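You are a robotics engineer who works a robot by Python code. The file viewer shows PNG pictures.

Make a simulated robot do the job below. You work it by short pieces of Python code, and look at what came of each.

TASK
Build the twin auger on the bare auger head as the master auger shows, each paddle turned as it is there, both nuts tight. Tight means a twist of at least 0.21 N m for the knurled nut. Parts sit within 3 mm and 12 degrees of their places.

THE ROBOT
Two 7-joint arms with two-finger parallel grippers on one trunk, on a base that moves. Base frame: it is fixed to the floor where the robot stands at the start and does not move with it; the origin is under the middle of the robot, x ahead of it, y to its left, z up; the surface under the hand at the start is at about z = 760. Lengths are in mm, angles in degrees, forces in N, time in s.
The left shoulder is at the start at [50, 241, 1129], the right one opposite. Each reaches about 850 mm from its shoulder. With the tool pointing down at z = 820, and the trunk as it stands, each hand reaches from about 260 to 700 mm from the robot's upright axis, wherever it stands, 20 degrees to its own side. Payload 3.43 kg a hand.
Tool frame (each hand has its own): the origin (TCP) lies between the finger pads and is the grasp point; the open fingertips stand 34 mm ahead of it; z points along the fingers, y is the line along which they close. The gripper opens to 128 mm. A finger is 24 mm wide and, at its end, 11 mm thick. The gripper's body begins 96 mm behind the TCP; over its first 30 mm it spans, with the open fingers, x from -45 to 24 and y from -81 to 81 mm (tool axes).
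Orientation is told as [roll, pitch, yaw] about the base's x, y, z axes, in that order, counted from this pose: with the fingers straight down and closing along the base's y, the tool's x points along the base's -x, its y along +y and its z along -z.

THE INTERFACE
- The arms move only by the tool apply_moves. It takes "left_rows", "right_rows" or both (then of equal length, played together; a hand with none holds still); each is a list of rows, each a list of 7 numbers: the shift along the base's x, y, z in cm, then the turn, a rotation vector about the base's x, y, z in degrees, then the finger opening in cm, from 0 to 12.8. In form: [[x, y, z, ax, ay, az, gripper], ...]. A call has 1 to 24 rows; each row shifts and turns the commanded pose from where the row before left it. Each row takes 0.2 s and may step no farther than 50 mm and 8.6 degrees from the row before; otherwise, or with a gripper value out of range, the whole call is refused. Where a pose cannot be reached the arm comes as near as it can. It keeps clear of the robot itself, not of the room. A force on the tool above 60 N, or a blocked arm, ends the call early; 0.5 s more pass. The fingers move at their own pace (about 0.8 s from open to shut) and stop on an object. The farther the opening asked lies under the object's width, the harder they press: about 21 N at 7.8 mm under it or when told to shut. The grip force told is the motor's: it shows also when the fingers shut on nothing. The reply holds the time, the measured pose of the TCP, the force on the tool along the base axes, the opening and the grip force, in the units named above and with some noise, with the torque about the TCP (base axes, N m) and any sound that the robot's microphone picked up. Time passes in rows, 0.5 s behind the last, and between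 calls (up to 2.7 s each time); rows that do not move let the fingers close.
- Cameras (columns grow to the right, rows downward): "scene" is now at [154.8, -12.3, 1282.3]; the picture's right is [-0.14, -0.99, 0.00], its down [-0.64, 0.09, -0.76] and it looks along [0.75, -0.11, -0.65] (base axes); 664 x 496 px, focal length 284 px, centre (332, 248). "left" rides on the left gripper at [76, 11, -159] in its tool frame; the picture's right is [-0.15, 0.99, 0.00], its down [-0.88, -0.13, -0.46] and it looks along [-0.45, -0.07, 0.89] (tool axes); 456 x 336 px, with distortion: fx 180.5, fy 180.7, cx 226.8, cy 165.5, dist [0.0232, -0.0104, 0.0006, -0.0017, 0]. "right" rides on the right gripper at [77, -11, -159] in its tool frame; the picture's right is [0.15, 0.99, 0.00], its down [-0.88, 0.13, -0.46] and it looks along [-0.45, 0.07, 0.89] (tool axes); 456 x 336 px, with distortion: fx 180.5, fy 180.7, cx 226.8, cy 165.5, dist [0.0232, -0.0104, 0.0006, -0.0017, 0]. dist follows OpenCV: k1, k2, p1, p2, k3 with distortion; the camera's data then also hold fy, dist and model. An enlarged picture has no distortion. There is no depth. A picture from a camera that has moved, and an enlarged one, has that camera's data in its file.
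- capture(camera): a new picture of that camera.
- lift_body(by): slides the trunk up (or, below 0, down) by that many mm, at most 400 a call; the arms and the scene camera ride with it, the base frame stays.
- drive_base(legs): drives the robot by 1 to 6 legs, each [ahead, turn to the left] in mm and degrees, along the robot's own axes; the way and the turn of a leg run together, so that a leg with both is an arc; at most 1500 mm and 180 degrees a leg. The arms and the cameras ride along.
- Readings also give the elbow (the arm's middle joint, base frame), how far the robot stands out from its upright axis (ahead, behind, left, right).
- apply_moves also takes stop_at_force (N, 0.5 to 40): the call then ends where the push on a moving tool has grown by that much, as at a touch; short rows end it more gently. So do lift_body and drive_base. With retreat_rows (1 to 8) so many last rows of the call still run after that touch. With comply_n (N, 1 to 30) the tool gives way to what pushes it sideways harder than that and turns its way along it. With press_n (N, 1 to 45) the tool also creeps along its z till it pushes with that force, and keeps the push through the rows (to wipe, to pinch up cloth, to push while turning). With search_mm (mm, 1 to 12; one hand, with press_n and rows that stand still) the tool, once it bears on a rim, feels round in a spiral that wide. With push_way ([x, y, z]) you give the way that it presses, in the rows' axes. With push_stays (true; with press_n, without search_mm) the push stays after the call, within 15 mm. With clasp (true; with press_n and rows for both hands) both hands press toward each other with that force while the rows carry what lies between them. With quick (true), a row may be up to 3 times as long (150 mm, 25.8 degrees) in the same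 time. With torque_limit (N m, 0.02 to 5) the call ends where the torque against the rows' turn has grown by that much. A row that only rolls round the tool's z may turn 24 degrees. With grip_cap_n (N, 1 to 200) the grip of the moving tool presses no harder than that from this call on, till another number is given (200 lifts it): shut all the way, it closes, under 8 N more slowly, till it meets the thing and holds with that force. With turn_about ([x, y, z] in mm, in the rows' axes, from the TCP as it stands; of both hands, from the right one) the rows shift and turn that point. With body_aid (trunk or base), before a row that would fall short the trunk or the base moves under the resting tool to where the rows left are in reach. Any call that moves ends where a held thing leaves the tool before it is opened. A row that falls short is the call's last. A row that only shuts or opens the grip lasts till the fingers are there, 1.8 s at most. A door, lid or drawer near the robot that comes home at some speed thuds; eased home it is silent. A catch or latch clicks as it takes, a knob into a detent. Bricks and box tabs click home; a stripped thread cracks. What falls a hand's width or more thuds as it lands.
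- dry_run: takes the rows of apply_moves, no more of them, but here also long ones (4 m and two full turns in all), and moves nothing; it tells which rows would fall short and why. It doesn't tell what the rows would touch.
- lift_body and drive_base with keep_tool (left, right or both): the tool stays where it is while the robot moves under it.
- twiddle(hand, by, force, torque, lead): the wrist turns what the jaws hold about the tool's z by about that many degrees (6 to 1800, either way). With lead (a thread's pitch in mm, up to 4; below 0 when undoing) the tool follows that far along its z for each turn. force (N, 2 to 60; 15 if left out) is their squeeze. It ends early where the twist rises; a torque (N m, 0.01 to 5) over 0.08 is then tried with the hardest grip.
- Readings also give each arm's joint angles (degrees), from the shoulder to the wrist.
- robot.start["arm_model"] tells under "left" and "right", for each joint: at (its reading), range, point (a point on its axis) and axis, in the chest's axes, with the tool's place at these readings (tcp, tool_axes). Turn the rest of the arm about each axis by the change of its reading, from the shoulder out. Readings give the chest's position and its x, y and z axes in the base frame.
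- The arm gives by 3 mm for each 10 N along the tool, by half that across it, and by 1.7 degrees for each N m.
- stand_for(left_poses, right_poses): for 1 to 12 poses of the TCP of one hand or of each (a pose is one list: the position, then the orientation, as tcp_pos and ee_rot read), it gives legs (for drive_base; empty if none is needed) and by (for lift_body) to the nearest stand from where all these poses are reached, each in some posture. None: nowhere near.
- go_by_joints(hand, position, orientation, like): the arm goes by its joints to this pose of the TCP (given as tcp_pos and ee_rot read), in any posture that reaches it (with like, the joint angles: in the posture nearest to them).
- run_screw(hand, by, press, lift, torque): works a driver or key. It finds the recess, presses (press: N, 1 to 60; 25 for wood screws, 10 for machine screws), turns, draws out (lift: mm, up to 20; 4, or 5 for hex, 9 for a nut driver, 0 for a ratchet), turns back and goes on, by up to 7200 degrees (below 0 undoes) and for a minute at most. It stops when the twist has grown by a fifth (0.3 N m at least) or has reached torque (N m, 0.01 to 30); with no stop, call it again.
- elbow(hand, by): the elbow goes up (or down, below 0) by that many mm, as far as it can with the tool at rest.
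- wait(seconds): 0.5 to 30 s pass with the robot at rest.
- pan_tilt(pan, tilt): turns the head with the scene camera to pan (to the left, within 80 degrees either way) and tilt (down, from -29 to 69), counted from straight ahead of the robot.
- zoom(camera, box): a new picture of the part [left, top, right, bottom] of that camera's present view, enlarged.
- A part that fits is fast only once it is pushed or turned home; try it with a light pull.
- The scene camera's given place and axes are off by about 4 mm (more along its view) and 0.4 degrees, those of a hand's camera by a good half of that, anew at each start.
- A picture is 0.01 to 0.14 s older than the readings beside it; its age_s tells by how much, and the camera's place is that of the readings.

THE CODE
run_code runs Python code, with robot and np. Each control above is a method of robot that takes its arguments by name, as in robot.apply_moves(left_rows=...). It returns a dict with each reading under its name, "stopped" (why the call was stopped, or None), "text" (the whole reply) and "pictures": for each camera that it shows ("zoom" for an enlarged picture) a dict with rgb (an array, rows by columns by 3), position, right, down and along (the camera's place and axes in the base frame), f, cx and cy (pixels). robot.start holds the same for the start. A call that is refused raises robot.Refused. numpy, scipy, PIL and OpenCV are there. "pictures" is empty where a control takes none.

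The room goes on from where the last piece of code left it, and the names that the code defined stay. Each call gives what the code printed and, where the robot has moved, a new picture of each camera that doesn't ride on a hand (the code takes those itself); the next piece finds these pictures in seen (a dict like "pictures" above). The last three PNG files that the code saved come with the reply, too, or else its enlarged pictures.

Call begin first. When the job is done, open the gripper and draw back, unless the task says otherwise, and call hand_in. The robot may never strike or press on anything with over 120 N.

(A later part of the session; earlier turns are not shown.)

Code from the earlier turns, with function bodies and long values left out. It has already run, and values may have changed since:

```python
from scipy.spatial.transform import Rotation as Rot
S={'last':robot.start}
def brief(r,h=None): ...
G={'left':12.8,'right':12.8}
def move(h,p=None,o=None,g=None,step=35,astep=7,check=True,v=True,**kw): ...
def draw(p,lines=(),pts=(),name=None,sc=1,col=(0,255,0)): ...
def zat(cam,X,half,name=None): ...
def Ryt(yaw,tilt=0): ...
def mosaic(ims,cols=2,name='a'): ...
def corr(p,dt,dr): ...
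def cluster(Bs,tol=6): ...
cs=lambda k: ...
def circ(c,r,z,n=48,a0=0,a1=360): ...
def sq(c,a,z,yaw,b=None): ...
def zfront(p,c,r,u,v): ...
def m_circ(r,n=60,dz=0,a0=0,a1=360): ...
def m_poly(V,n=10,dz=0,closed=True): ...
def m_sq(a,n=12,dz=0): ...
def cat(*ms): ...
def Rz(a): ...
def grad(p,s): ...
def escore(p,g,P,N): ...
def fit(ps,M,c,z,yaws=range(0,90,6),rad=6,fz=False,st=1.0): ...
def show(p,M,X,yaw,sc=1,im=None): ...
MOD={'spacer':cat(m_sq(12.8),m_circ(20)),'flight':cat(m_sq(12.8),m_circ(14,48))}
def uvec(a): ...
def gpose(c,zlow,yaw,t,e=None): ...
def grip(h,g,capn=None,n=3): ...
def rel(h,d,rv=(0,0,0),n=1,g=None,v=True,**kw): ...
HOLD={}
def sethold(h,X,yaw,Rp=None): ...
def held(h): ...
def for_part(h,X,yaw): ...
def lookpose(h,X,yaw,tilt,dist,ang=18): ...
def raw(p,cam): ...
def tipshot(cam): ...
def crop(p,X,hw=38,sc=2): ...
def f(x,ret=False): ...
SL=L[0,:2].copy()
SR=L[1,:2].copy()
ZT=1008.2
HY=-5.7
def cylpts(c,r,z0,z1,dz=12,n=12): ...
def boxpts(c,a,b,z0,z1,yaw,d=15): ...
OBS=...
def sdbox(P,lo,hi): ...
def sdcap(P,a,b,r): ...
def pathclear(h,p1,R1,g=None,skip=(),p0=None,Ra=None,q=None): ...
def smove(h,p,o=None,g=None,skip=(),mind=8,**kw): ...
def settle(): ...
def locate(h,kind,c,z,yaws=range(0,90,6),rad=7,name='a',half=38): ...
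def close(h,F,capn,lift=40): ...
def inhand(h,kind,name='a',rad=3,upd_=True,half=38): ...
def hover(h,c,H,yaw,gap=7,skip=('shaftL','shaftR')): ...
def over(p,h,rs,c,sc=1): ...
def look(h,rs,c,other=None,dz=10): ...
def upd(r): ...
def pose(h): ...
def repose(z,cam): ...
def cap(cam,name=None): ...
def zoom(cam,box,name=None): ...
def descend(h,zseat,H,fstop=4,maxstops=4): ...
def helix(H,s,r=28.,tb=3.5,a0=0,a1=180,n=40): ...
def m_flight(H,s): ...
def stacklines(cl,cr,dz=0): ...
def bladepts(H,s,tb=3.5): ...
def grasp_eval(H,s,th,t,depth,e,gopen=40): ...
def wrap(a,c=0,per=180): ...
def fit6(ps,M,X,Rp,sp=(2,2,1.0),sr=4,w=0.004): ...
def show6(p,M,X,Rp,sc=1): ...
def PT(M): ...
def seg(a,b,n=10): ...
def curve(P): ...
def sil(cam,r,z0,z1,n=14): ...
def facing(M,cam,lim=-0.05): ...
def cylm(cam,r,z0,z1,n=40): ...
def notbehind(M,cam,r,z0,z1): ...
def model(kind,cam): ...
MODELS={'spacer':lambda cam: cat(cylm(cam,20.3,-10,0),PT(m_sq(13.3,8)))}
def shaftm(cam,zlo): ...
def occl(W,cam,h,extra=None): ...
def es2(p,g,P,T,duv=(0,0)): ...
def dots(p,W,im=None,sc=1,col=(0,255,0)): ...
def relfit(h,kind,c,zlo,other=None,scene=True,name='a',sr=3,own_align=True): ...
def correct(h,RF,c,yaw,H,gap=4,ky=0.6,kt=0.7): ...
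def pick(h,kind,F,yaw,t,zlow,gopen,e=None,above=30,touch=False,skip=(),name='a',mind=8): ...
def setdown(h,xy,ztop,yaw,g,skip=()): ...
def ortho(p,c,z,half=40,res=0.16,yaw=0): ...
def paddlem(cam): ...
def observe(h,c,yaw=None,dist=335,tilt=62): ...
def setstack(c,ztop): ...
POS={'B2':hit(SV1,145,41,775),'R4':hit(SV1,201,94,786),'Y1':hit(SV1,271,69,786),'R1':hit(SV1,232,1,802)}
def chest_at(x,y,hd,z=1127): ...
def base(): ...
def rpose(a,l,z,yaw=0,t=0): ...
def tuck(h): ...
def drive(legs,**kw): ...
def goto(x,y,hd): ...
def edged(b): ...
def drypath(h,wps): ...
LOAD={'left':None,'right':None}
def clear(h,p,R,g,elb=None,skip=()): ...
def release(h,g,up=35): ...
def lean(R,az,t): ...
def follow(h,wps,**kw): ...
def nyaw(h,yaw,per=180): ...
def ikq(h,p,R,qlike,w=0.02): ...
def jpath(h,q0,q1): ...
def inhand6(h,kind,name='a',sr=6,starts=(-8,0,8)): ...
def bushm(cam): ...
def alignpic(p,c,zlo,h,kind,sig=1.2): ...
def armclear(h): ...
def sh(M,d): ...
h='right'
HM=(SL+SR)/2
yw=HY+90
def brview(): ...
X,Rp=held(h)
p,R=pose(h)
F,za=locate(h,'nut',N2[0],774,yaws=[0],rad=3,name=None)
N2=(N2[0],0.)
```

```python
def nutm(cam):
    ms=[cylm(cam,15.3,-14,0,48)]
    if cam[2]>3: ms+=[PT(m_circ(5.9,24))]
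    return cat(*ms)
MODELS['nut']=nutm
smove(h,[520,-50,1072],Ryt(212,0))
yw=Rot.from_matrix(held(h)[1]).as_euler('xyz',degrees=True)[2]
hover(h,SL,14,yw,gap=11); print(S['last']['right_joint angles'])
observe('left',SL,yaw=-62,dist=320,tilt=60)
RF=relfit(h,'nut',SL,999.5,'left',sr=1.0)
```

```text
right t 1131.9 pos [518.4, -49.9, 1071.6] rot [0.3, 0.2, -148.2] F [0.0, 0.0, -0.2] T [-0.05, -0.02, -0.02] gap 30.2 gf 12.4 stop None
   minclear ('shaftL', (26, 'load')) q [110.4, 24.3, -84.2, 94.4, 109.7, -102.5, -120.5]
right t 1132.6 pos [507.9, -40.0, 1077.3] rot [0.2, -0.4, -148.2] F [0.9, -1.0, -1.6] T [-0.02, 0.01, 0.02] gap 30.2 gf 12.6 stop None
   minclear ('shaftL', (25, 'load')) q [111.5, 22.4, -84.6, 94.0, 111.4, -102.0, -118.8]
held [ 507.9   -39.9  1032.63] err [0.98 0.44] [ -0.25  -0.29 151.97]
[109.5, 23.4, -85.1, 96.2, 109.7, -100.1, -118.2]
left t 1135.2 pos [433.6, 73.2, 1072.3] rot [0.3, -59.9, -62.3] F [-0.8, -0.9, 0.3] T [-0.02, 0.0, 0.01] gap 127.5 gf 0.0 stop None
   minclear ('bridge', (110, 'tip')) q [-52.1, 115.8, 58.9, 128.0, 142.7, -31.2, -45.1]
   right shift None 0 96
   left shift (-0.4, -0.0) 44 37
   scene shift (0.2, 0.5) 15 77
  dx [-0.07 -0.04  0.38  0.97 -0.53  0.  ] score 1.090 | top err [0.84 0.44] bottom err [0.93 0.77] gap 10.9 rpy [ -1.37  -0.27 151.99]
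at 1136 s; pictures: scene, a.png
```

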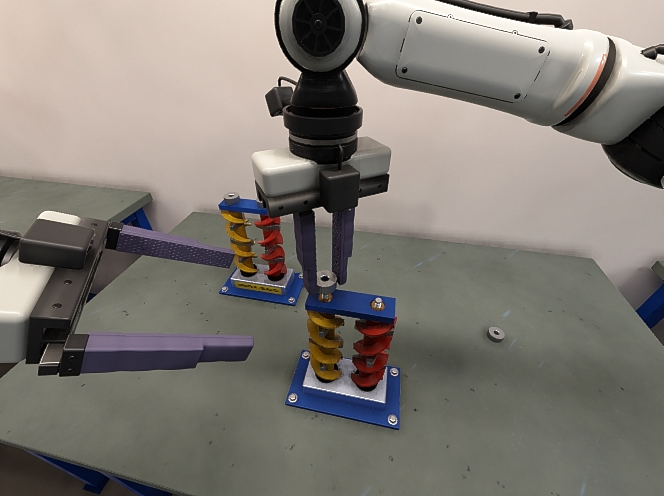

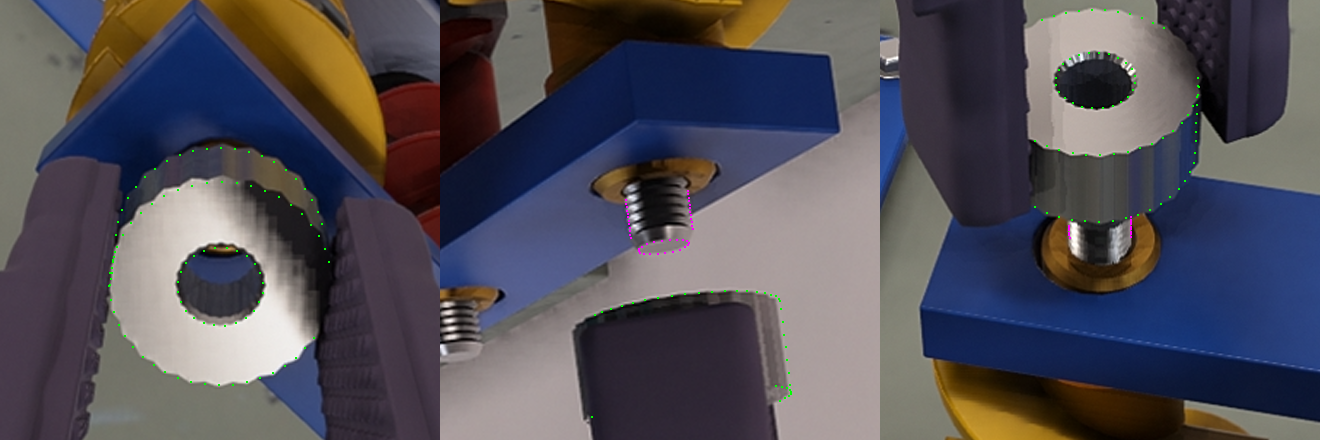

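```python
sethold(h,RF[0],None,held(h)[1])
rel(h,[-0.9,-0.6,-7],n=3,v=False)
r=rel(h,[0,0,-10],n=12,stop_at_force=3); settle(); X,Rp=held(h); print(X,'bottom',X[2]-14)
OV=[zat('left',[*SL,1010],38)]; mosaic([OV[0],zat(h,X,38)])
```

```text
right t 1139.7 pos [508.2, -41.3, 1043.7] rot [-0.1, -0.2, -148.2] F [0.5, 0.7, -0.7] T [-0.03, -0.05, 0.0] gap 30.2 gf 12.4 stop stopped in row 12 (right hand): the force on the tool changed by as much as was asked; the commanded pose now lies on the row's line, as far along as the tool got
[ 507.22  -41.48 1018.62] bottom 1004.6161840634221
at 1140 s; pictures: scene, a.png
```

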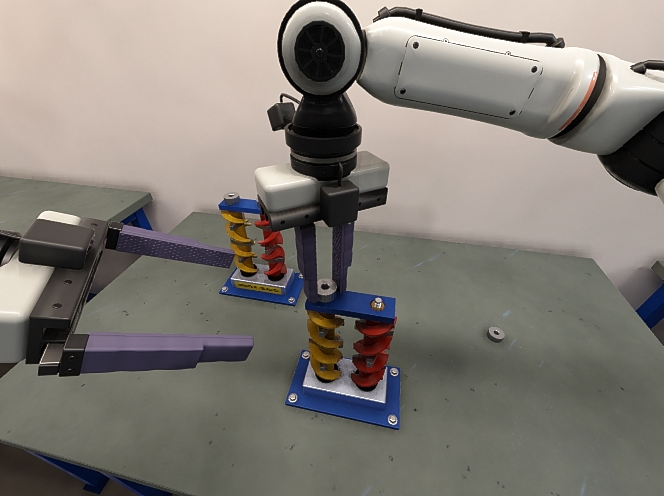

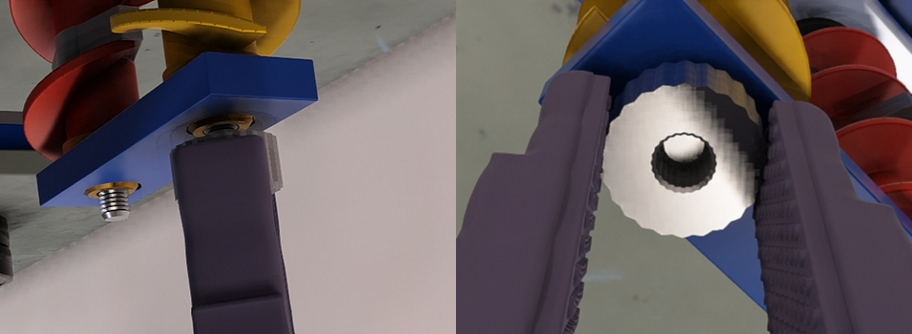

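```python
p0,R0_=pose(h); ta=(held(h)[0]-p0)*[1,1,0]
r=upd(robot.apply_moves(right_rows=[[0,0,0,0,0,-15,0]]*17,press_n=4,torque_limit=0.15,turn_about=[float(x) for x in ta])); brief(r,h)
print([l for l in r['text'].split('\n') if not l.startswith('left')])
settle(); X,Rp=held(h); print(X,'bottom',X[2]-14)
OV.append(zat('left',[*SL,1010],38)); mosaic([OV[-1],zat(h,X,38)])
```

```text
right t 1144.0 pos [504.7, -39.4, 1040.1] rot [0.1, 0.1, -43.0] F [-0.3, 5.5, 3.1] T [0.05, 0.0, 0.01] gap 28.7 gf 12.0 stop None
['t: 1144.0', 'right_tcp_pos: [504.7, -39.4, 1040.1]', 'right_ee_rot: [0.1, 0.1, -43.0]', 'right_contact_force: [-0.3, 5.5, 3.1]', 'right_wrist_torque: [0.05, 0.0, 0.01]', 'right_finger_gap: 28.7', 'right_gripper_force: 12.0', 'right_joint angles: [123.2, 22.4, -104.7, 98.1, 120.1, -85.2, 131.6]', 'right_elbow: [482.0, -338.6, 1290.6]', "right joints allow a turn about the tool's z of: [70.0, -310.0]", 'trunk travel left (down, up): [-306.0, 95.0]', 'robot x, y, heading: [91.8, -107.2, 18.4]', 'stands out: [484.0, 280.0, 582.0, 403.0]', 'chest position: [92.4, -108.1, 1134.3]', 'chest axes: [[0.9499, 0.3124, 0.0001], [-0.3124, 0.9499, -0.0007], [-0.0003, 0.0006, 1.0]]', 'head pan, tilt: [-11.9, 38.1]']
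[ 506.37  -38.92 1016.54] bottom 1002.5361135856353
at 1144 s; pictures: scene, a.png
```

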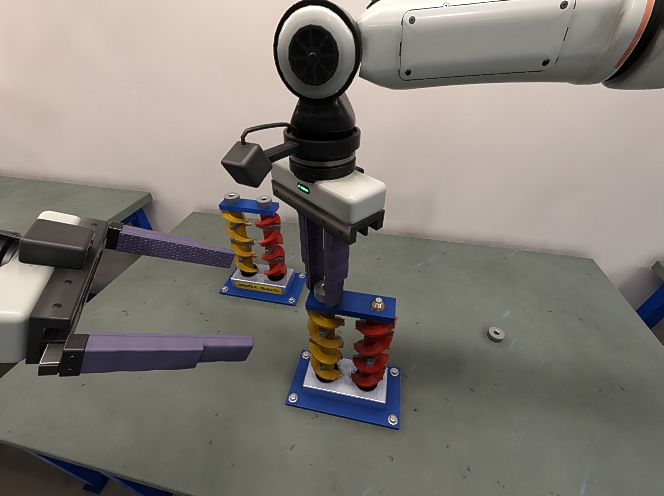

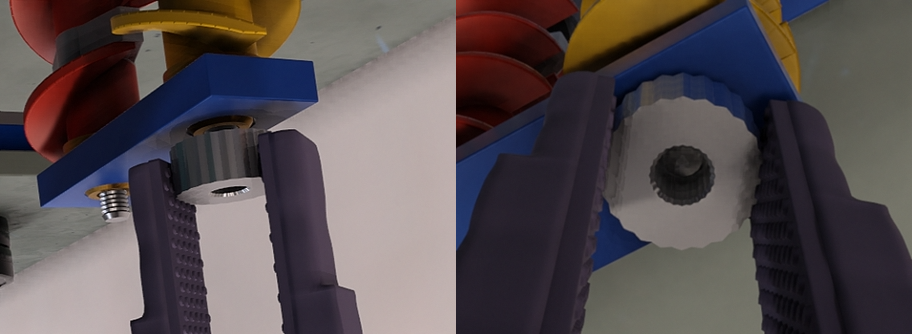

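```python
grip(h,4.0,n=4); LOAD[h]=None
def nutfit(c,z0,name='a'):
    settle(); X=np.r_[c,z0]; zo=zat(h,X,38); zl=zat('left',X,38); zs=zat('scene',X,55); ps=[]
    for z in (zo,zl,zs):
        M=nutm(z['position']-X); k=~occl(M[0]+X,z['position'],h); ps.append((z,(M[0][k],M[1][k])))
    res=[]
    for z,M in ps[1:]:
        g=grad(z,1.2); w=np.cross(X-z['position'],[0,0,1]); w/=np.linalg.norm(w)
        res.append(max((es2(z,g,M[0]+X+a*w+[0,0,b],M[1]),round(a,2),round(b,2)) for a in np.arange(-2,2.01,.2) for b in np.arange(-3,3.01,.2)))
    print('  side/scene (score,lat,dz)',res); zt=z0+np.mean([r[2] for r in res])
    F=fit(zo,MOD['nut'],X,zt,yaws=[0],rad=2,st=.5); print('  top z %.1f'%zt,'own view xy',F[0][:2]-c,'tcp-nut',pose(h)[0]-F[0])
    mosaic([dots(crop(z,np.r_[c,zt-5],110,2),M[0]+(F[0] if z is zo else np.r_[c,zt])) for z,M in ps],cols=3,name=name)
    return F[0]
Xn=nutfit(SL,1017.5)
```

```text
right t 1146.0 pos [506.1, -39.9, 1041.1] rot [0.1, 0.1, -43.1] F [-0.9, -0.1, -0.5] T [0.02, 0.02, 0.01] gap 40.2 gf 0.1 stop None
  side/scene (score,lat,dz) [(np.float64(0.9622781082304528), np.float64(0.4), np.float64(-0.2)), (np.float64(1.19220824672946), np.float64(-0.4), np.float64(-0.6))]
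  top z 1017.1 own view xy [0.89 0.27] tcp-nut [-1.87  0.12 23.67]
at 1147 s; pictures: scene, a.png
```

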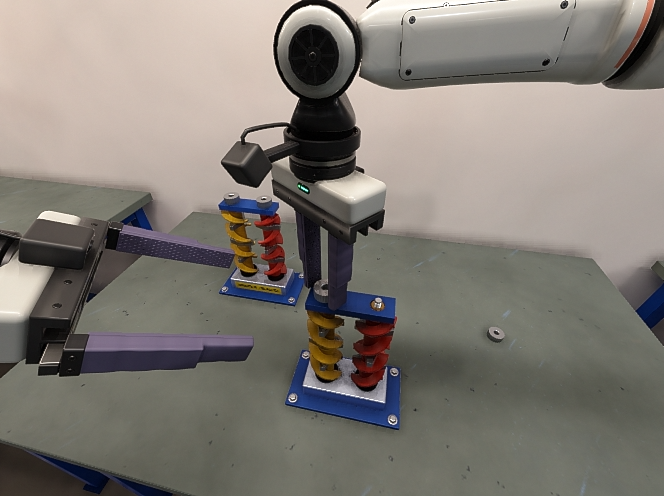

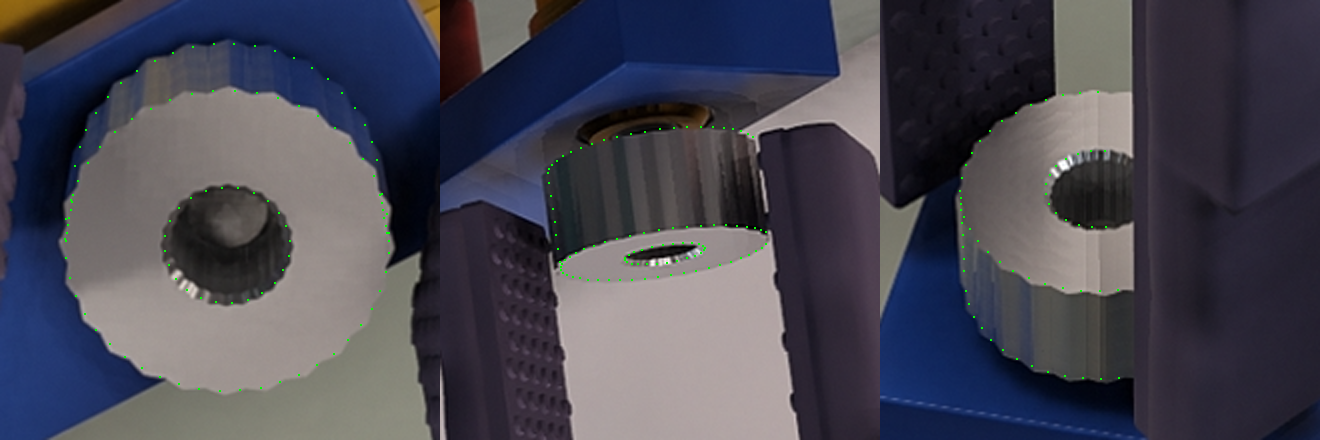

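```python
rel(h,[1.2,-0.45,0],v=False)
rel(h,[0,0,0],rv=[0,0,120],n=8,v=False)
Xn=nutfit(SL,1017.1,name='b')
p,R=pose(h); d=0.5*((Xn-0.57*R[:,1]-p)[:2]+(SL-p[:2])); print(d); rel(h,[*d,0],v=False)
r=upd(robot.twiddle(hand=h,by=720,force=15,torque=0.3,lead=1.5)); G[h]=r[h+'_finger_gap']/10
print([l for l in r['text'].split('\n') if not l.startswith('left')])
Xn=nutfit(SL,1014.3)
```

```text
side/scene (score,lat,dz) [(np.float64(1.1206936458709162), np.float64(0.2), np.float64(0.2)), (np.float64(0.786740806956086), np.float64(0.4), np.float64(-0.4))]
  top z 1017.0 own view xy [ 0.67 -0.22] tcp-nut [ 0.58 -0.76 21.82]
[-0.63  0.8 ]
['t: 1202.0', 'right_tcp_pos: [507.7, -41.3, 1036.4]', 'right_ee_rot: [-0.7, -0.2, 76.9]', 'right_contact_force: [0.2, -1.1, -0.7]', 'right_mean force: [0.11, -0.18, 0.1]', 'right_wrist_torque: [0.02, -0.01, -0.01]', 'right_finger_gap: 47.1', 'right_gripper_force: 0.0', 'right_joint angles: [108.8, 23.9, -87.9, 98.9, 108.0, -96.9, 17.7]', 'right_elbow: [509.3, -337.2, 1227.6]', 'trunk travel left (down, up): [-306.0, 95.0]', 'robot x, y, heading: [91.8, -107.2, 18.4]', 'stands out: [483.0, 280.0, 581.0, 404.0]', 'chest position: [92.6, -108.8, 1134.9]', 'chest axes: [[0.95, 0.3123, 0.0], [-0.3123, 0.95, 0.0], [0.0, 0.0, 1.0]]', 'head pan, tilt: [-11.9, 38.1]', 'fingers rolled: 720.0', 'strokes: 6']
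  side/scene (score,lat,dz) [(np.float64(1.0990860197182806), np.float64(-0.0), np.float64(0.0)), (np.float64(0.7797462964059597), np.float64(0.4), np.float64(-0.4))]
  top z 1014.1 own view xy [0.65 0.01] tcp-nut [ 0.29 -0.33 21.62]
at 1203 s; pictures: scene, b.png, a.png
```

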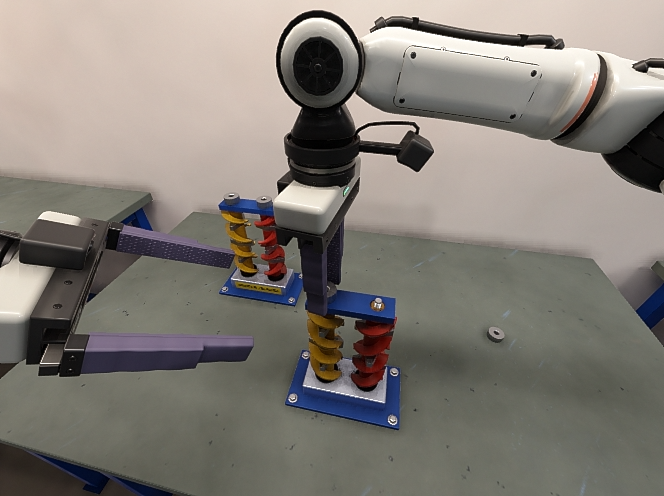

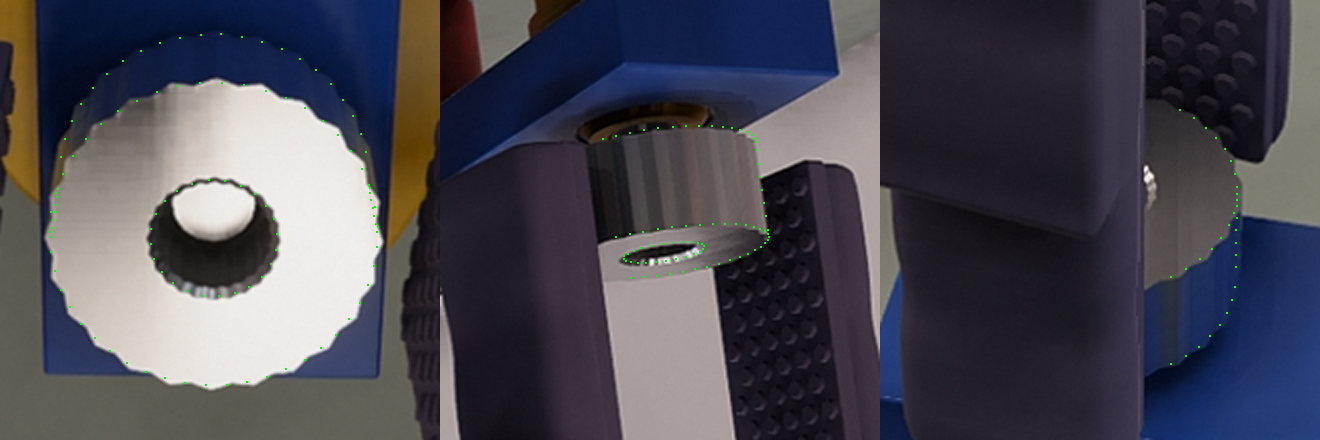

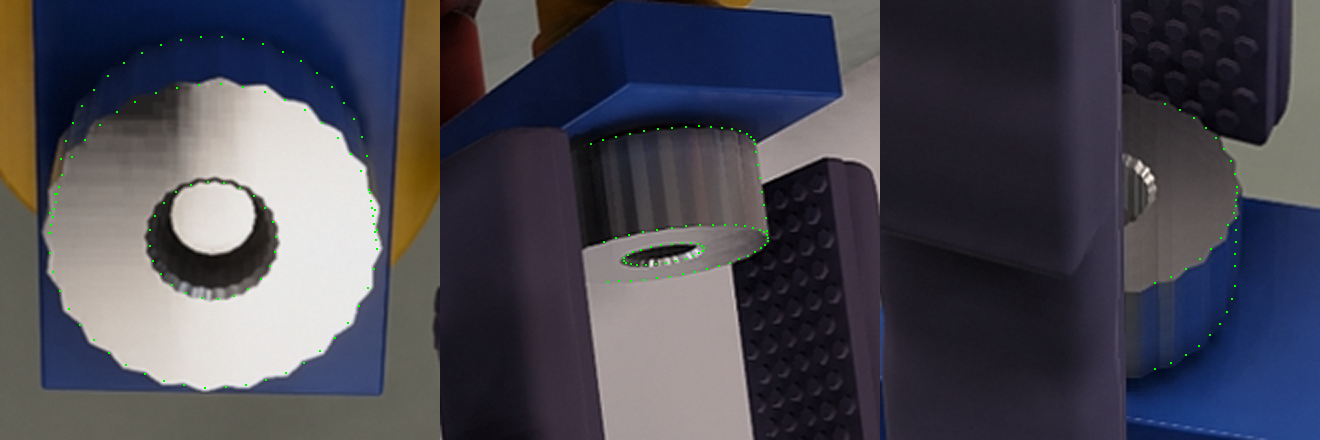

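```python
rel(h,[0,0,2.2],v=False)
r=upd(robot.twiddle(hand=h,by=720,force=15,torque=0.3,lead=1.5)); G[h]=r[h+'_finger_gap']/10
print([l for l in r['text'].split('\n') if not l.startswith('left')],r['stopped'])
Xn=nutfit(SL,1012.7)
```

```text
['t: 1242.0', 'right_tcp_pos: [506.4, -39.4, 1036.7]', 'right_ee_rot: [-0.6, -0.8, -5.1]', 'right_contact_force: [-0.5, 0.1, 0.8]', 'right_mean force: [-0.29, 0.32, -0.09]', 'right_wrist_torque: [-0.02, 0.0, 0.01]', 'right_finger_gap: 46.1', 'right_gripper_force: 0.1', 'right_joint angles: [114.1, 23.3, -94.3, 98.6, 111.9, -92.7, 98.2]', 'right_elbow: [500.7, -337.8, 1251.4]', 'trunk travel left (down, up): [-306.0, 95.0]', 'robot x, y, heading: [91.8, -107.2, 18.4]', 'stands out: [463.0, 280.0, 581.0, 402.0]', 'chest position: [92.6, -108.8, 1134.9]', 'chest axes: [[0.95, 0.3123, 0.0], [-0.3123, 0.95, 0.0], [0.0, 0.0, 1.0]]', 'head pan, tilt: [-11.9, 38.1]', 'fingers rolled: 431.0', 'strokes: 5', 'stopped: the twist at the wrist rose to the torque asked for'] the twist at the wrist rose to the torque asked for
  side/scene (score,lat,dz) [(np.float64(0.9179337034521299), np.float64(0.8), np.float64(-0.4)), (np.float64(1.1082468517226185), np.float64(-0.0), np.float64(-0.8))]
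  top z 1012.1 own view xy [1.21 0.4 ] tcp-nut [-0.95 -0.19 23.7 ]
at 1242 s; pictures: scene, a.png
```

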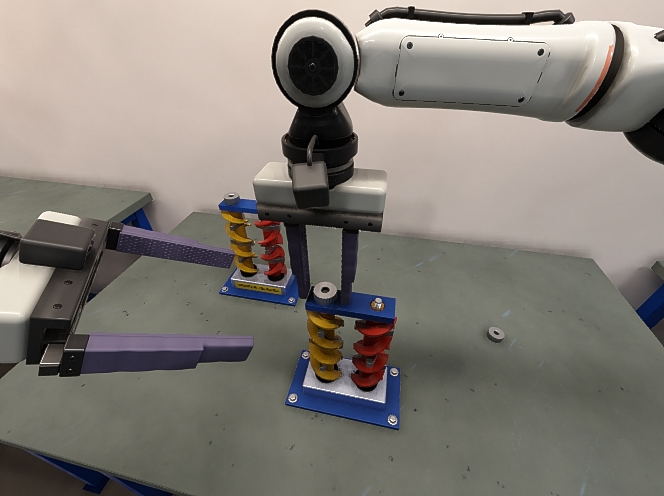

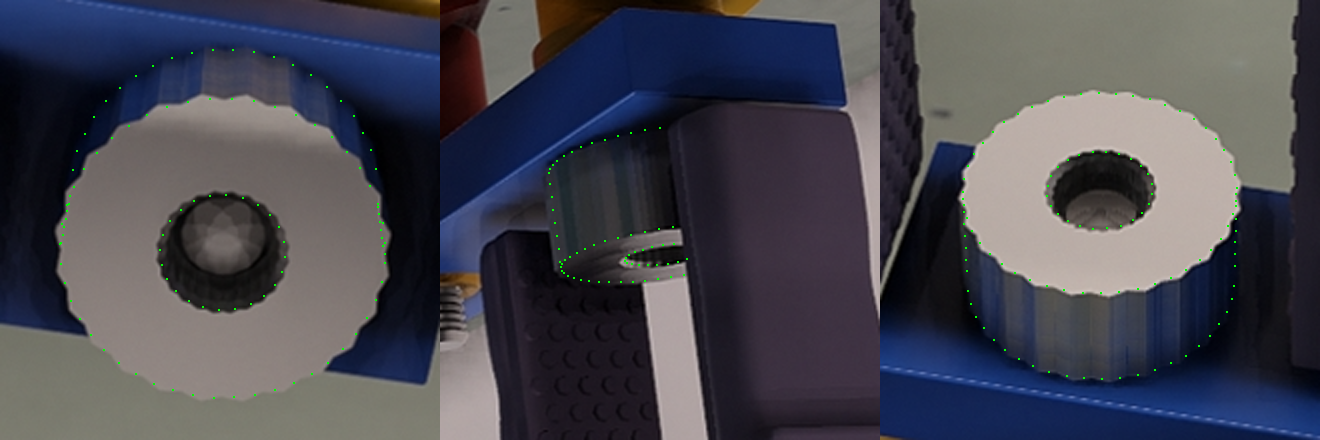

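```python
G[h]=4.6
rel(h,[0,0,50],n=6,v=False)
OBS['nutL']=cylpts(SL,16,998,1013)
smove(h,[630,-260,1050],Ryt(40,0))
smove(h,[646,-391,860],Ryt(50,0),g=4.6)
F,za=locate(h,'nut',POS['N1'],774,yaws=[0],rad=5,name=None); N1=(F[0],0.)
N1=pick(h,'nut',N1,50,0,763.5,4.4,above=25); N1=(N1[0],0.)
r=close(h,N1,14,lift=70); LOAD[h]=(16,14)
inhand(h,'nut',name='b'); sethold(h,held(h)[0],0.); print(HOLD[h][0])
smove(h,[620,-260,1050],Ryt(100,0))
smove(h,[560,-150,1075],Ryt(160,0))
smove(h,[510,-115,1075],Ryt(212,0))
yw=Rot.from_matrix(held(h)[1]).as_euler('xyz',degrees=True)[2]
hover(h,SR,14,yw,gap=11); print(S['last']['right_joint angles'])
observe('left',SR,yaw=-62,dist=335,tilt=60)
RF=relfit(h,'nut',SR,999.5,'left',sr=1.0)
```

```text
right t 1246.1 pos [630.4, -260.1, 1049.1] rot [0.0, 0.1, 40.0] F [-0.2, 0.2, 0.0] T [0.01, 0.0, 0.04] gap 46.1 gf 0.1 stop None
   minclear ('nutL', (31, 'tip')) q [109.6, 55.1, -89.5, 93.5, 102.6, -105.8, 18.5]
right t 1247.9 pos [644.4, -389.8, 859.5] rot [-0.1, -0.3, 49.9] F [0.5, 0.6, 0.6] T [-0.02, -0.04, -0.01] gap 46.1 gf 0.1 stop None
   minclear ('bridge', (130, 'finger')) q [89.6, 74.4, -96.7, 96.4, 89.1, -82.6, -9.7]
fit (array([ 646.61, -392.55,  774.  ]), np.float64(0.9725444680050673), np.float64(1.273))
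right t 1249.2 pos [647.5, -392.5, 831.6] rot [0.2, 0.1, 50.3] F [-0.2, 0.3, 0.3] T [-0.01, 0.01, 0.01] gap 44.1 gf 0.1 stop None
   minclear ('head', (192, 'finger')) q [87.8, 73.1, -99.7, 94.1, 88.7, -78.5, -10.9]
  refit [1.35 0.32 0.  ] -0.44947973526220875 1.121
right t 1253.3 pos [647.5, -392.6, 797.6] rot [-0.1, 0.2, 50.1] F [0.7, -0.5, 1.0] T [0.04, 0.0, -0.02] gap 44.1 gf 0.0 stop None
  zlow 763.4
right t 1255.7 pos [647.5, -392.3, 797.5] rot [-0.1, 0.2, 50.1] F [-0.1, 1.1, 0.7] T [0.03, 0.02, 0.01] gap 29.0 gf 12.2 stop None
right t 1258.3 pos [648.1, -392.8, 867.3] rot [-0.1, 0.2, 50.1] F [0.7, -0.8, -1.4] T [0.02, 0.01, 0.03] gap 29.0 gf 12.0 stop None
inhand shift (base) [-0.84 -0.05  0.  ] tool [0.58 0.61 0.  ] dyaw 1.8690587357270827 score 0.7
[-0.37  0.61 23.18]
right t 1260.9 pos [619.2, -259.6, 1050.6] rot [0.0, 0.3, 100.2] F [0.3, 1.0, -0.6] T [0.0, 0.02, -0.01] gap 29.0 gf 12.3 stop None
   minclear ('bridge', (138, 'finger')) q [110.4, 55.9, -89.5, 96.2, 103.6, -106.0, -39.8]
right t 1263.0 pos [559.7, -148.8, 1076.3] rot [0.0, 0.1, 159.9] F [-0.6, 0.0, -1.6] T [0.0, 0.01, -0.02] gap 29.0 gf 12.2 stop None
   minclear ('bridge', (49, 'load')) q [111.3, 41.1, -85.5, 99.7, 109.4, -105.1, -80.0]
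right t 1265.1 pos [510.7, -117.5, 1075.2] rot [0.2, -0.7, -147.8] F [0.1, 0.8, -0.6] T [0.0, 0.0, 0.03] gap 29.0 gf 12.3 stop None
   minclear ('shaftR', (30, 'load')) q [112.1, 36.3, -84.1, 105.0, 113.1, -103.6, -121.6]
right t 1265.7 pos [500.3, -111.7, 1074.3] rot [-0.2, 0.6, -147.8] F [0.6, -0.3, -0.8] T [-0.01, -0.06, 0.0] gap 29.0 gf 12.4 stop None
   minclear ('shaftR', (29, 'load')) q [112.3, 36.1, -83.5, 107.3, 113.1, -102.3, -119.1]
held [ 498.55 -110.83 1033.62] err [-1.27  0.97] [  0.14   0.35 162.05]
[110.6, 36.1, -84.3, 108.9, 111.5, -101.1, -118.2]
left t 1268.5 pos [418.9, 19.7, 1074.4] rot [0.2, -59.9, -62.2] F [0.3, -0.2, 0.1] T [0.03, 0.0, -0.01] gap 127.5 gf 0.0 stop None
   minclear ('bridge', (63, 'tip')) q [-46.5, 124.6, 55.3, 134.5, 138.3, -19.2, -33.4]
   right shift None 0 80
   left shift (-0.6, -2.1) 44 31
   scene shift None 7 59
  dx [ 0.   -0.02 -0.37 -1.7  -0.81  1.26] score 0.873 | top err [-1.27  0.95] bottom err [-0.99  0.48] gap 11.1 rpy [  1.52   1.62 163.33]
at 1269 s; pictures: scene, b.png, a.png
```

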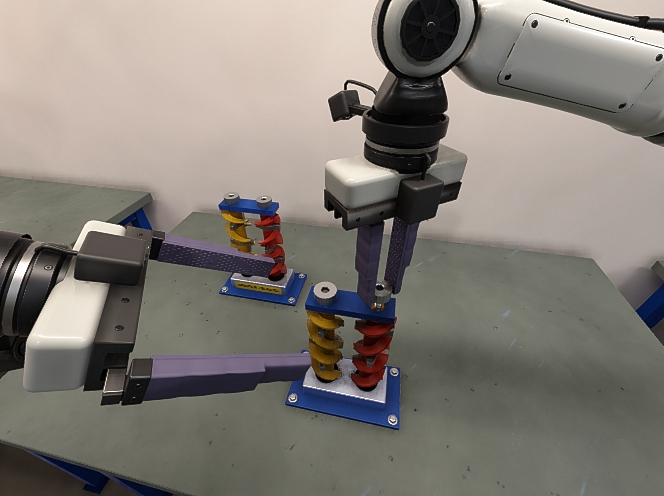

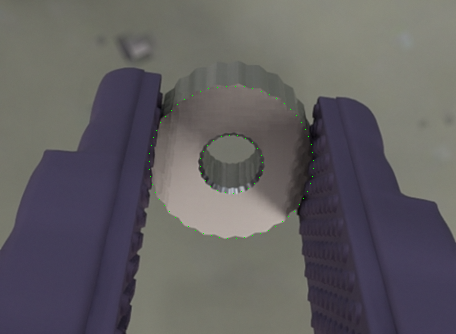

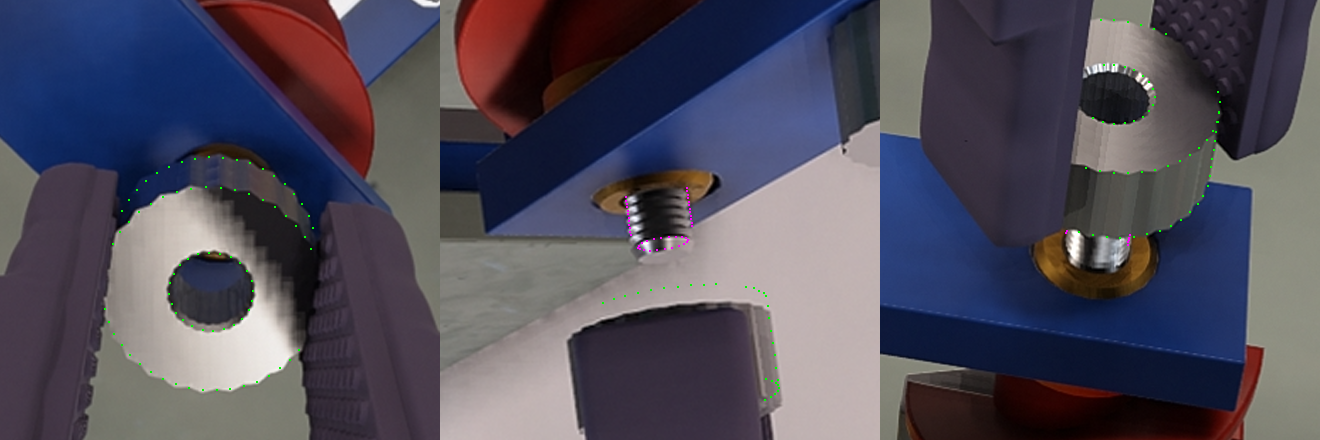

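```python
rel(h,[1.1,-0.8,-7],n=3,v=False)
r=rel(h,[0,0,-11],n=12,stop_at_force=3); settle(); X,Rp=held(h); print(X,'bottom',X[2]-14)
mosaic([zat('left',[*SR,1010],38),zat(h,X,38)])
```

```text
right t 1272.7 pos [500.1, -112.0, 1041.6] rot [0.1, 0.3, -148.0] F [0.4, 0.0, -0.8] T [0.02, 0.01, -0.04] gap 28.7 gf 12.1 stop stopped in row 12 (right hand): the force on the tool changed by as much as was asked; the commanded pose now lies on the row's line, as far along as the tool got
[ 500.35 -112.45 1018.11] bottom 1004.1122374644826
at 1273 s; pictures: scene, a.png
```

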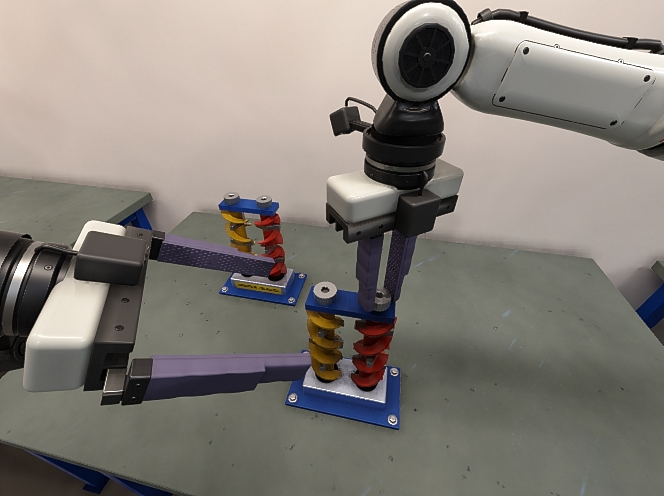

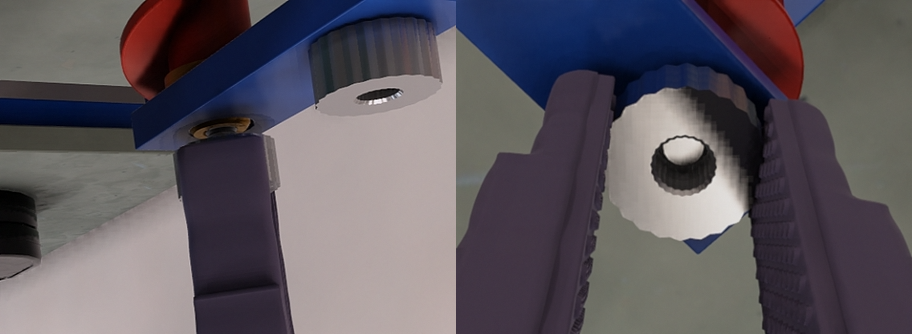

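```python
r=upd(robot.apply_moves(right_rows=[[0,0,0,0,0,-15,0]]*17,press_n=4,torque_limit=0.15)); brief(r,h)
grip(h,4.0,n=4); LOAD[h]=None
rel(h,[0,0,0],rv=[0,0,120],n=8,v=False)
Xn=nutfit(SR,1017.1)
```

```text
right t 1277.0 pos [500.1, -111.6, 1040.1] rot [-0.1, 0.2, -43.4] F [0.1, -0.7, 3.2] T [-0.05, 0.01, 0.03] gap 28.3 gf 11.6 stop None
right t 1278.2 pos [500.1, -112.5, 1038.8] rot [0.0, 0.1, -42.8] F [0.5, 0.4, -0.5] T [0.04, 0.02, -0.01] gap 40.4 gf 0.1 stop None
  side/scene (score,lat,dz) [(np.float64(1.1023688755037462), np.float64(-0.2), np.float64(0.6)), (np.float64(0.923794657716076), np.float64(0.6), np.float64(0.0))]
  top z 1017.4 own view xy [0.   0.06] tcp-nut [ 0.32  0.46 21.86]
at 1281 s; pictures: scene, a.png
```

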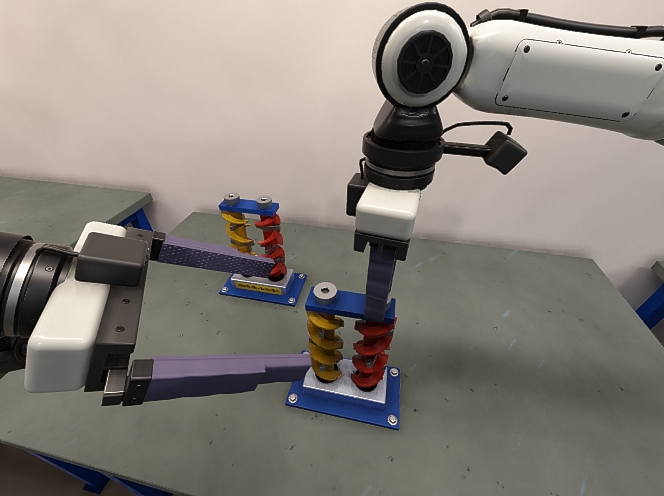

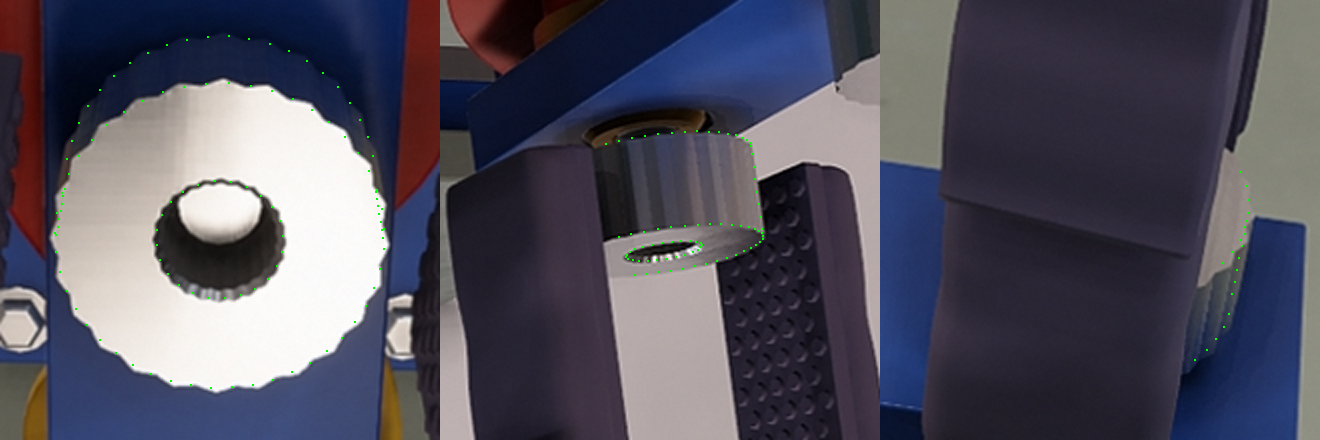

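```python
rel(h,[0.1,-0.5,2.2],v=False)
r=upd(robot.twiddle(hand=h,by=1500,force=15,torque=0.3,lead=1.5)); G[h]=r[h+'_finger_gap']/10
print([l for l in r['text'].split('\n') if l.startswith(('right_tcp','right_ee','fingers','strokes','stopped','sound','heard'))],r['stopped']); print([k for k in r if k not in S['last'] or 'sound' in k])
Xn=nutfit(SR,1012.5)
```

```text
['right_tcp_pos: [501.1, -112.8, 1037.1]', 'right_ee_rot: [-0.6, -0.6, -93.1]', 'fingers rolled: 1070.0', 'strokes: 7'] None
[]
  side/scene (score,lat,dz) [(np.float64(0.9574579641664553), np.float64(-0.2), np.float64(0.4)), (np.float64(0.8612829779287879), np.float64(-0.2), np.float64(0.2))]
  top z 1012.8 own view xy [ 1.41 -0.16] tcp-nut [-0.25  0.21 23.98]
at 1346 s; pictures: scene, a.png
```

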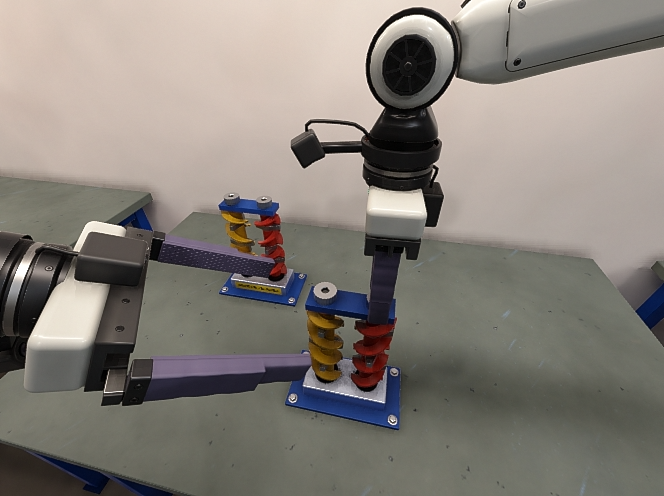

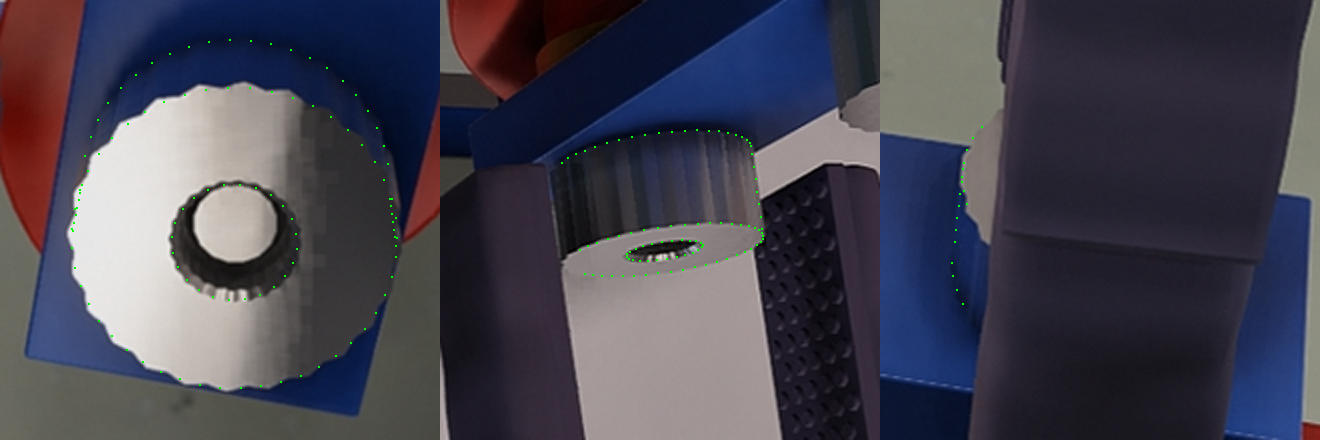

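```python
print([l for l in r['text'].split('\n') if not l.startswith('left')])
rel(h,[0,0,0],rv=[0,0,165],n=11,v=False)
settle(); p,R=pose(h); print(p); rel(h,[*(SR+[0.3,0]-p[:2])*0.7,0],v=False)
r=upd(robot.twiddle(hand=h,by=500,force=15,torque=0.3,lead=1.5)); G[h]=r[h+'_finger_gap']/10
print([l for l in r['text'].split('\n') if not l.startswith('left')],r['stopped'])
Xn=nutfit(SR,1012.3)
```

```text
['t: 1345.0', 'right_tcp_pos: [501.1, -112.8, 1037.1]', 'right_ee_rot: [-0.6, -0.6, -93.1]', 'right_contact_force: [0.0, 0.3, -0.2]', 'right_mean force: [0.13, -0.08, 0.25]', 'right_wrist_torque: [-0.02, -0.02, 0.01]', 'right_finger_gap: 46.9', 'right_gripper_force: 0.1', 'right_joint angles: [140.1, 29.4, -124.0, 109.8, 130.0, -75.0, 172.6]', 'right_elbow: [435.6, -393.7, 1339.1]', 'trunk travel left (down, up): [-307.0, 94.0]', 'robot x, y, heading: [91.8, -107.2, 18.4]', 'stands out: [458.0, 280.0, 555.0, 448.0]', 'chest position: [91.8, -107.5, 1135.6]', 'chest axes: [[0.95, 0.3123, 0.0], [-0.3123, 0.95, 0.0], [0.0, 0.0, 1.0]]', 'head pan, tilt: [-11.9, 38.1]', 'fingers rolled: 1070.0', 'strokes: 7']
[ 500.22 -112.35 1037.13]
['t: 1391.9', 'right_tcp_pos: [498.9, -111.7, 1036.3]', 'right_ee_rot: [0.4, -0.9, -17.7]', 'right_contact_force: [0.0, 0.0, 0.1]', 'right_mean force: [0.1, 0.01, -0.12]', 'right_wrist_torque: [0.02, 0.0, 0.0]', 'right_finger_gap: 47.2', 'right_gripper_force: 0.0', 'right_joint angles: [112.3, 37.3, -90.3, 111.9, 110.5, -95.5, 111.4]', 'right_elbow: [498.3, -411.1, 1234.3]', 'trunk travel left (down, up): [-308.0, 93.0]', 'robot x, y, heading: [91.8, -107.2, 18.4]', 'stands out: [442.0, 280.0, 555.0, 470.0]', 'chest position: [91.0, -108.3, 1136.6]', 'chest axes: [[0.95, 0.3123, 0.0], [-0.3123, 0.95, 0.0], [0.0, 0.0, 1.0]]', 'head pan, tilt: [-11.9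, 38.1]', 'fingers rolled: 467.0', 'strokes: 5', 'stopped: the twist at the wrist rose to the torque asked for'] the twist at the wrist rose to the torque asked for
  side/scene (score,lat,dz) [(np.float64(1.1236184374321208), np.float64(0.8), np.float64(0.2)), (np.float64(1.020216840265749), np.float64(0.4), np.float64(-0.4))]
  top z 1012.2 own view xy [0.85 0.63] tcp-nut [-2.05 -0.19 23.15]
at 1392 s; pictures: scene, a.png
```

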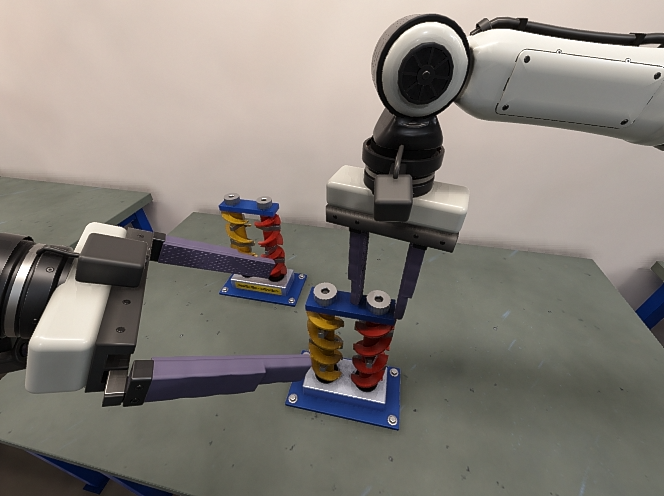

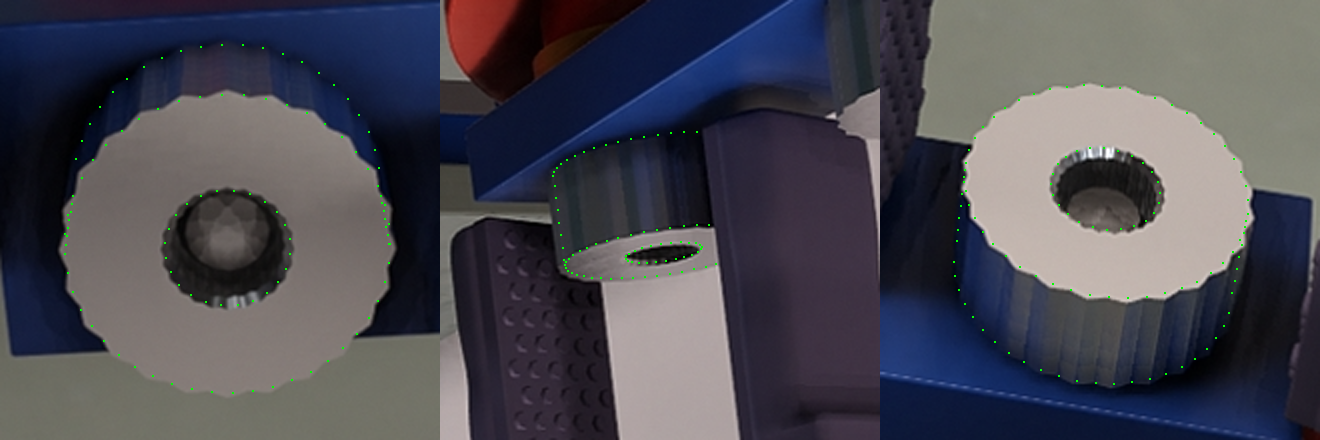

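```python
def torquecheck(c,yaw=20,target=0.30,nmax=30):
    move(h,[*(c+[0.3,0]),1036.5],Ryt(yaw),g=4.4,astep=7,v=False); settle()
    p,R=pose(h); rel(h,[*(c+[0.3,0]-p[:2])*0.7,0],v=False); settle()
    a=zat('scene',np.r_[c,1008],55)
    r=grip(h,0,200,n=6); log=[]
    for i in range(nmax):
        r=upd(robot.apply_moves(right_rows=[[0,0,0,0,0,-1.5,0],[0,0,0,0,0,0,0]]))
        T=[r['right_wrist_torque'][2]]
        if T[0]>0.2:
            T+=[upd(robot.wait(seconds=0.5))['right_wrist_torque'][2] for _ in range(2)]
        log.append((r['right_ee_rot'][2],round(float(np.mean(T)),2),r['right_finger_gap']))
        if 'sound' in r['text'] or 'crack' in r['text']: print(r['text'])
        if np.mean(T)>=target: break
    print(log,r['right_contact_force'],r['right_gripper_force'])
    grip(h,4.4,n=5); move(h,None,Ryt(yaw),v=False); settle(); b=zat('scene',np.r_[c,1008],55)
    mosaic([crop(a,np.r_[c,1008],120,2),crop(b,np.r_[c,1008],120,2)])
torquecheck(SR,yaw=0)
```

```text
right t 1396.7 pos [500.0, -111.5, 1035.7] rot [0.0, -0.3, 0.1] F [0.3, 0.9, 0.0] T [0.07, 0.0, -0.03] gap 30.3 gf 21.4 stop None
[(-1.1, 0.16, 30.3), (-2.5, 0.15, 30.1), (-4.4, 0.11, 29.8), (-5.8, 0.09, 29.7), (-7.2, 0.1, 29.7), (-8.9, 0.05, 29.2), (-10.4, 0.04, 29.2), (-11.9, -0.02, 28.8), (-13.6, -0.07, 28.6), (-14.9, -0.07, 28.2), (-16.0, 0.2, 28.2), (-17.2, 0.36, 28.3)] [-0.6, -0.3, 0.1] 20.6
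right t 1406.3 pos [498.7, -111.1, 1035.5] rot [0.0, -0.2, -17.8] F [0.2, 0.2, -0.1] T [-0.02, -0.01, -0.02] gap 44.1 gf 0.1 stop None
at 1408 s; pictures: scene, a.png
```

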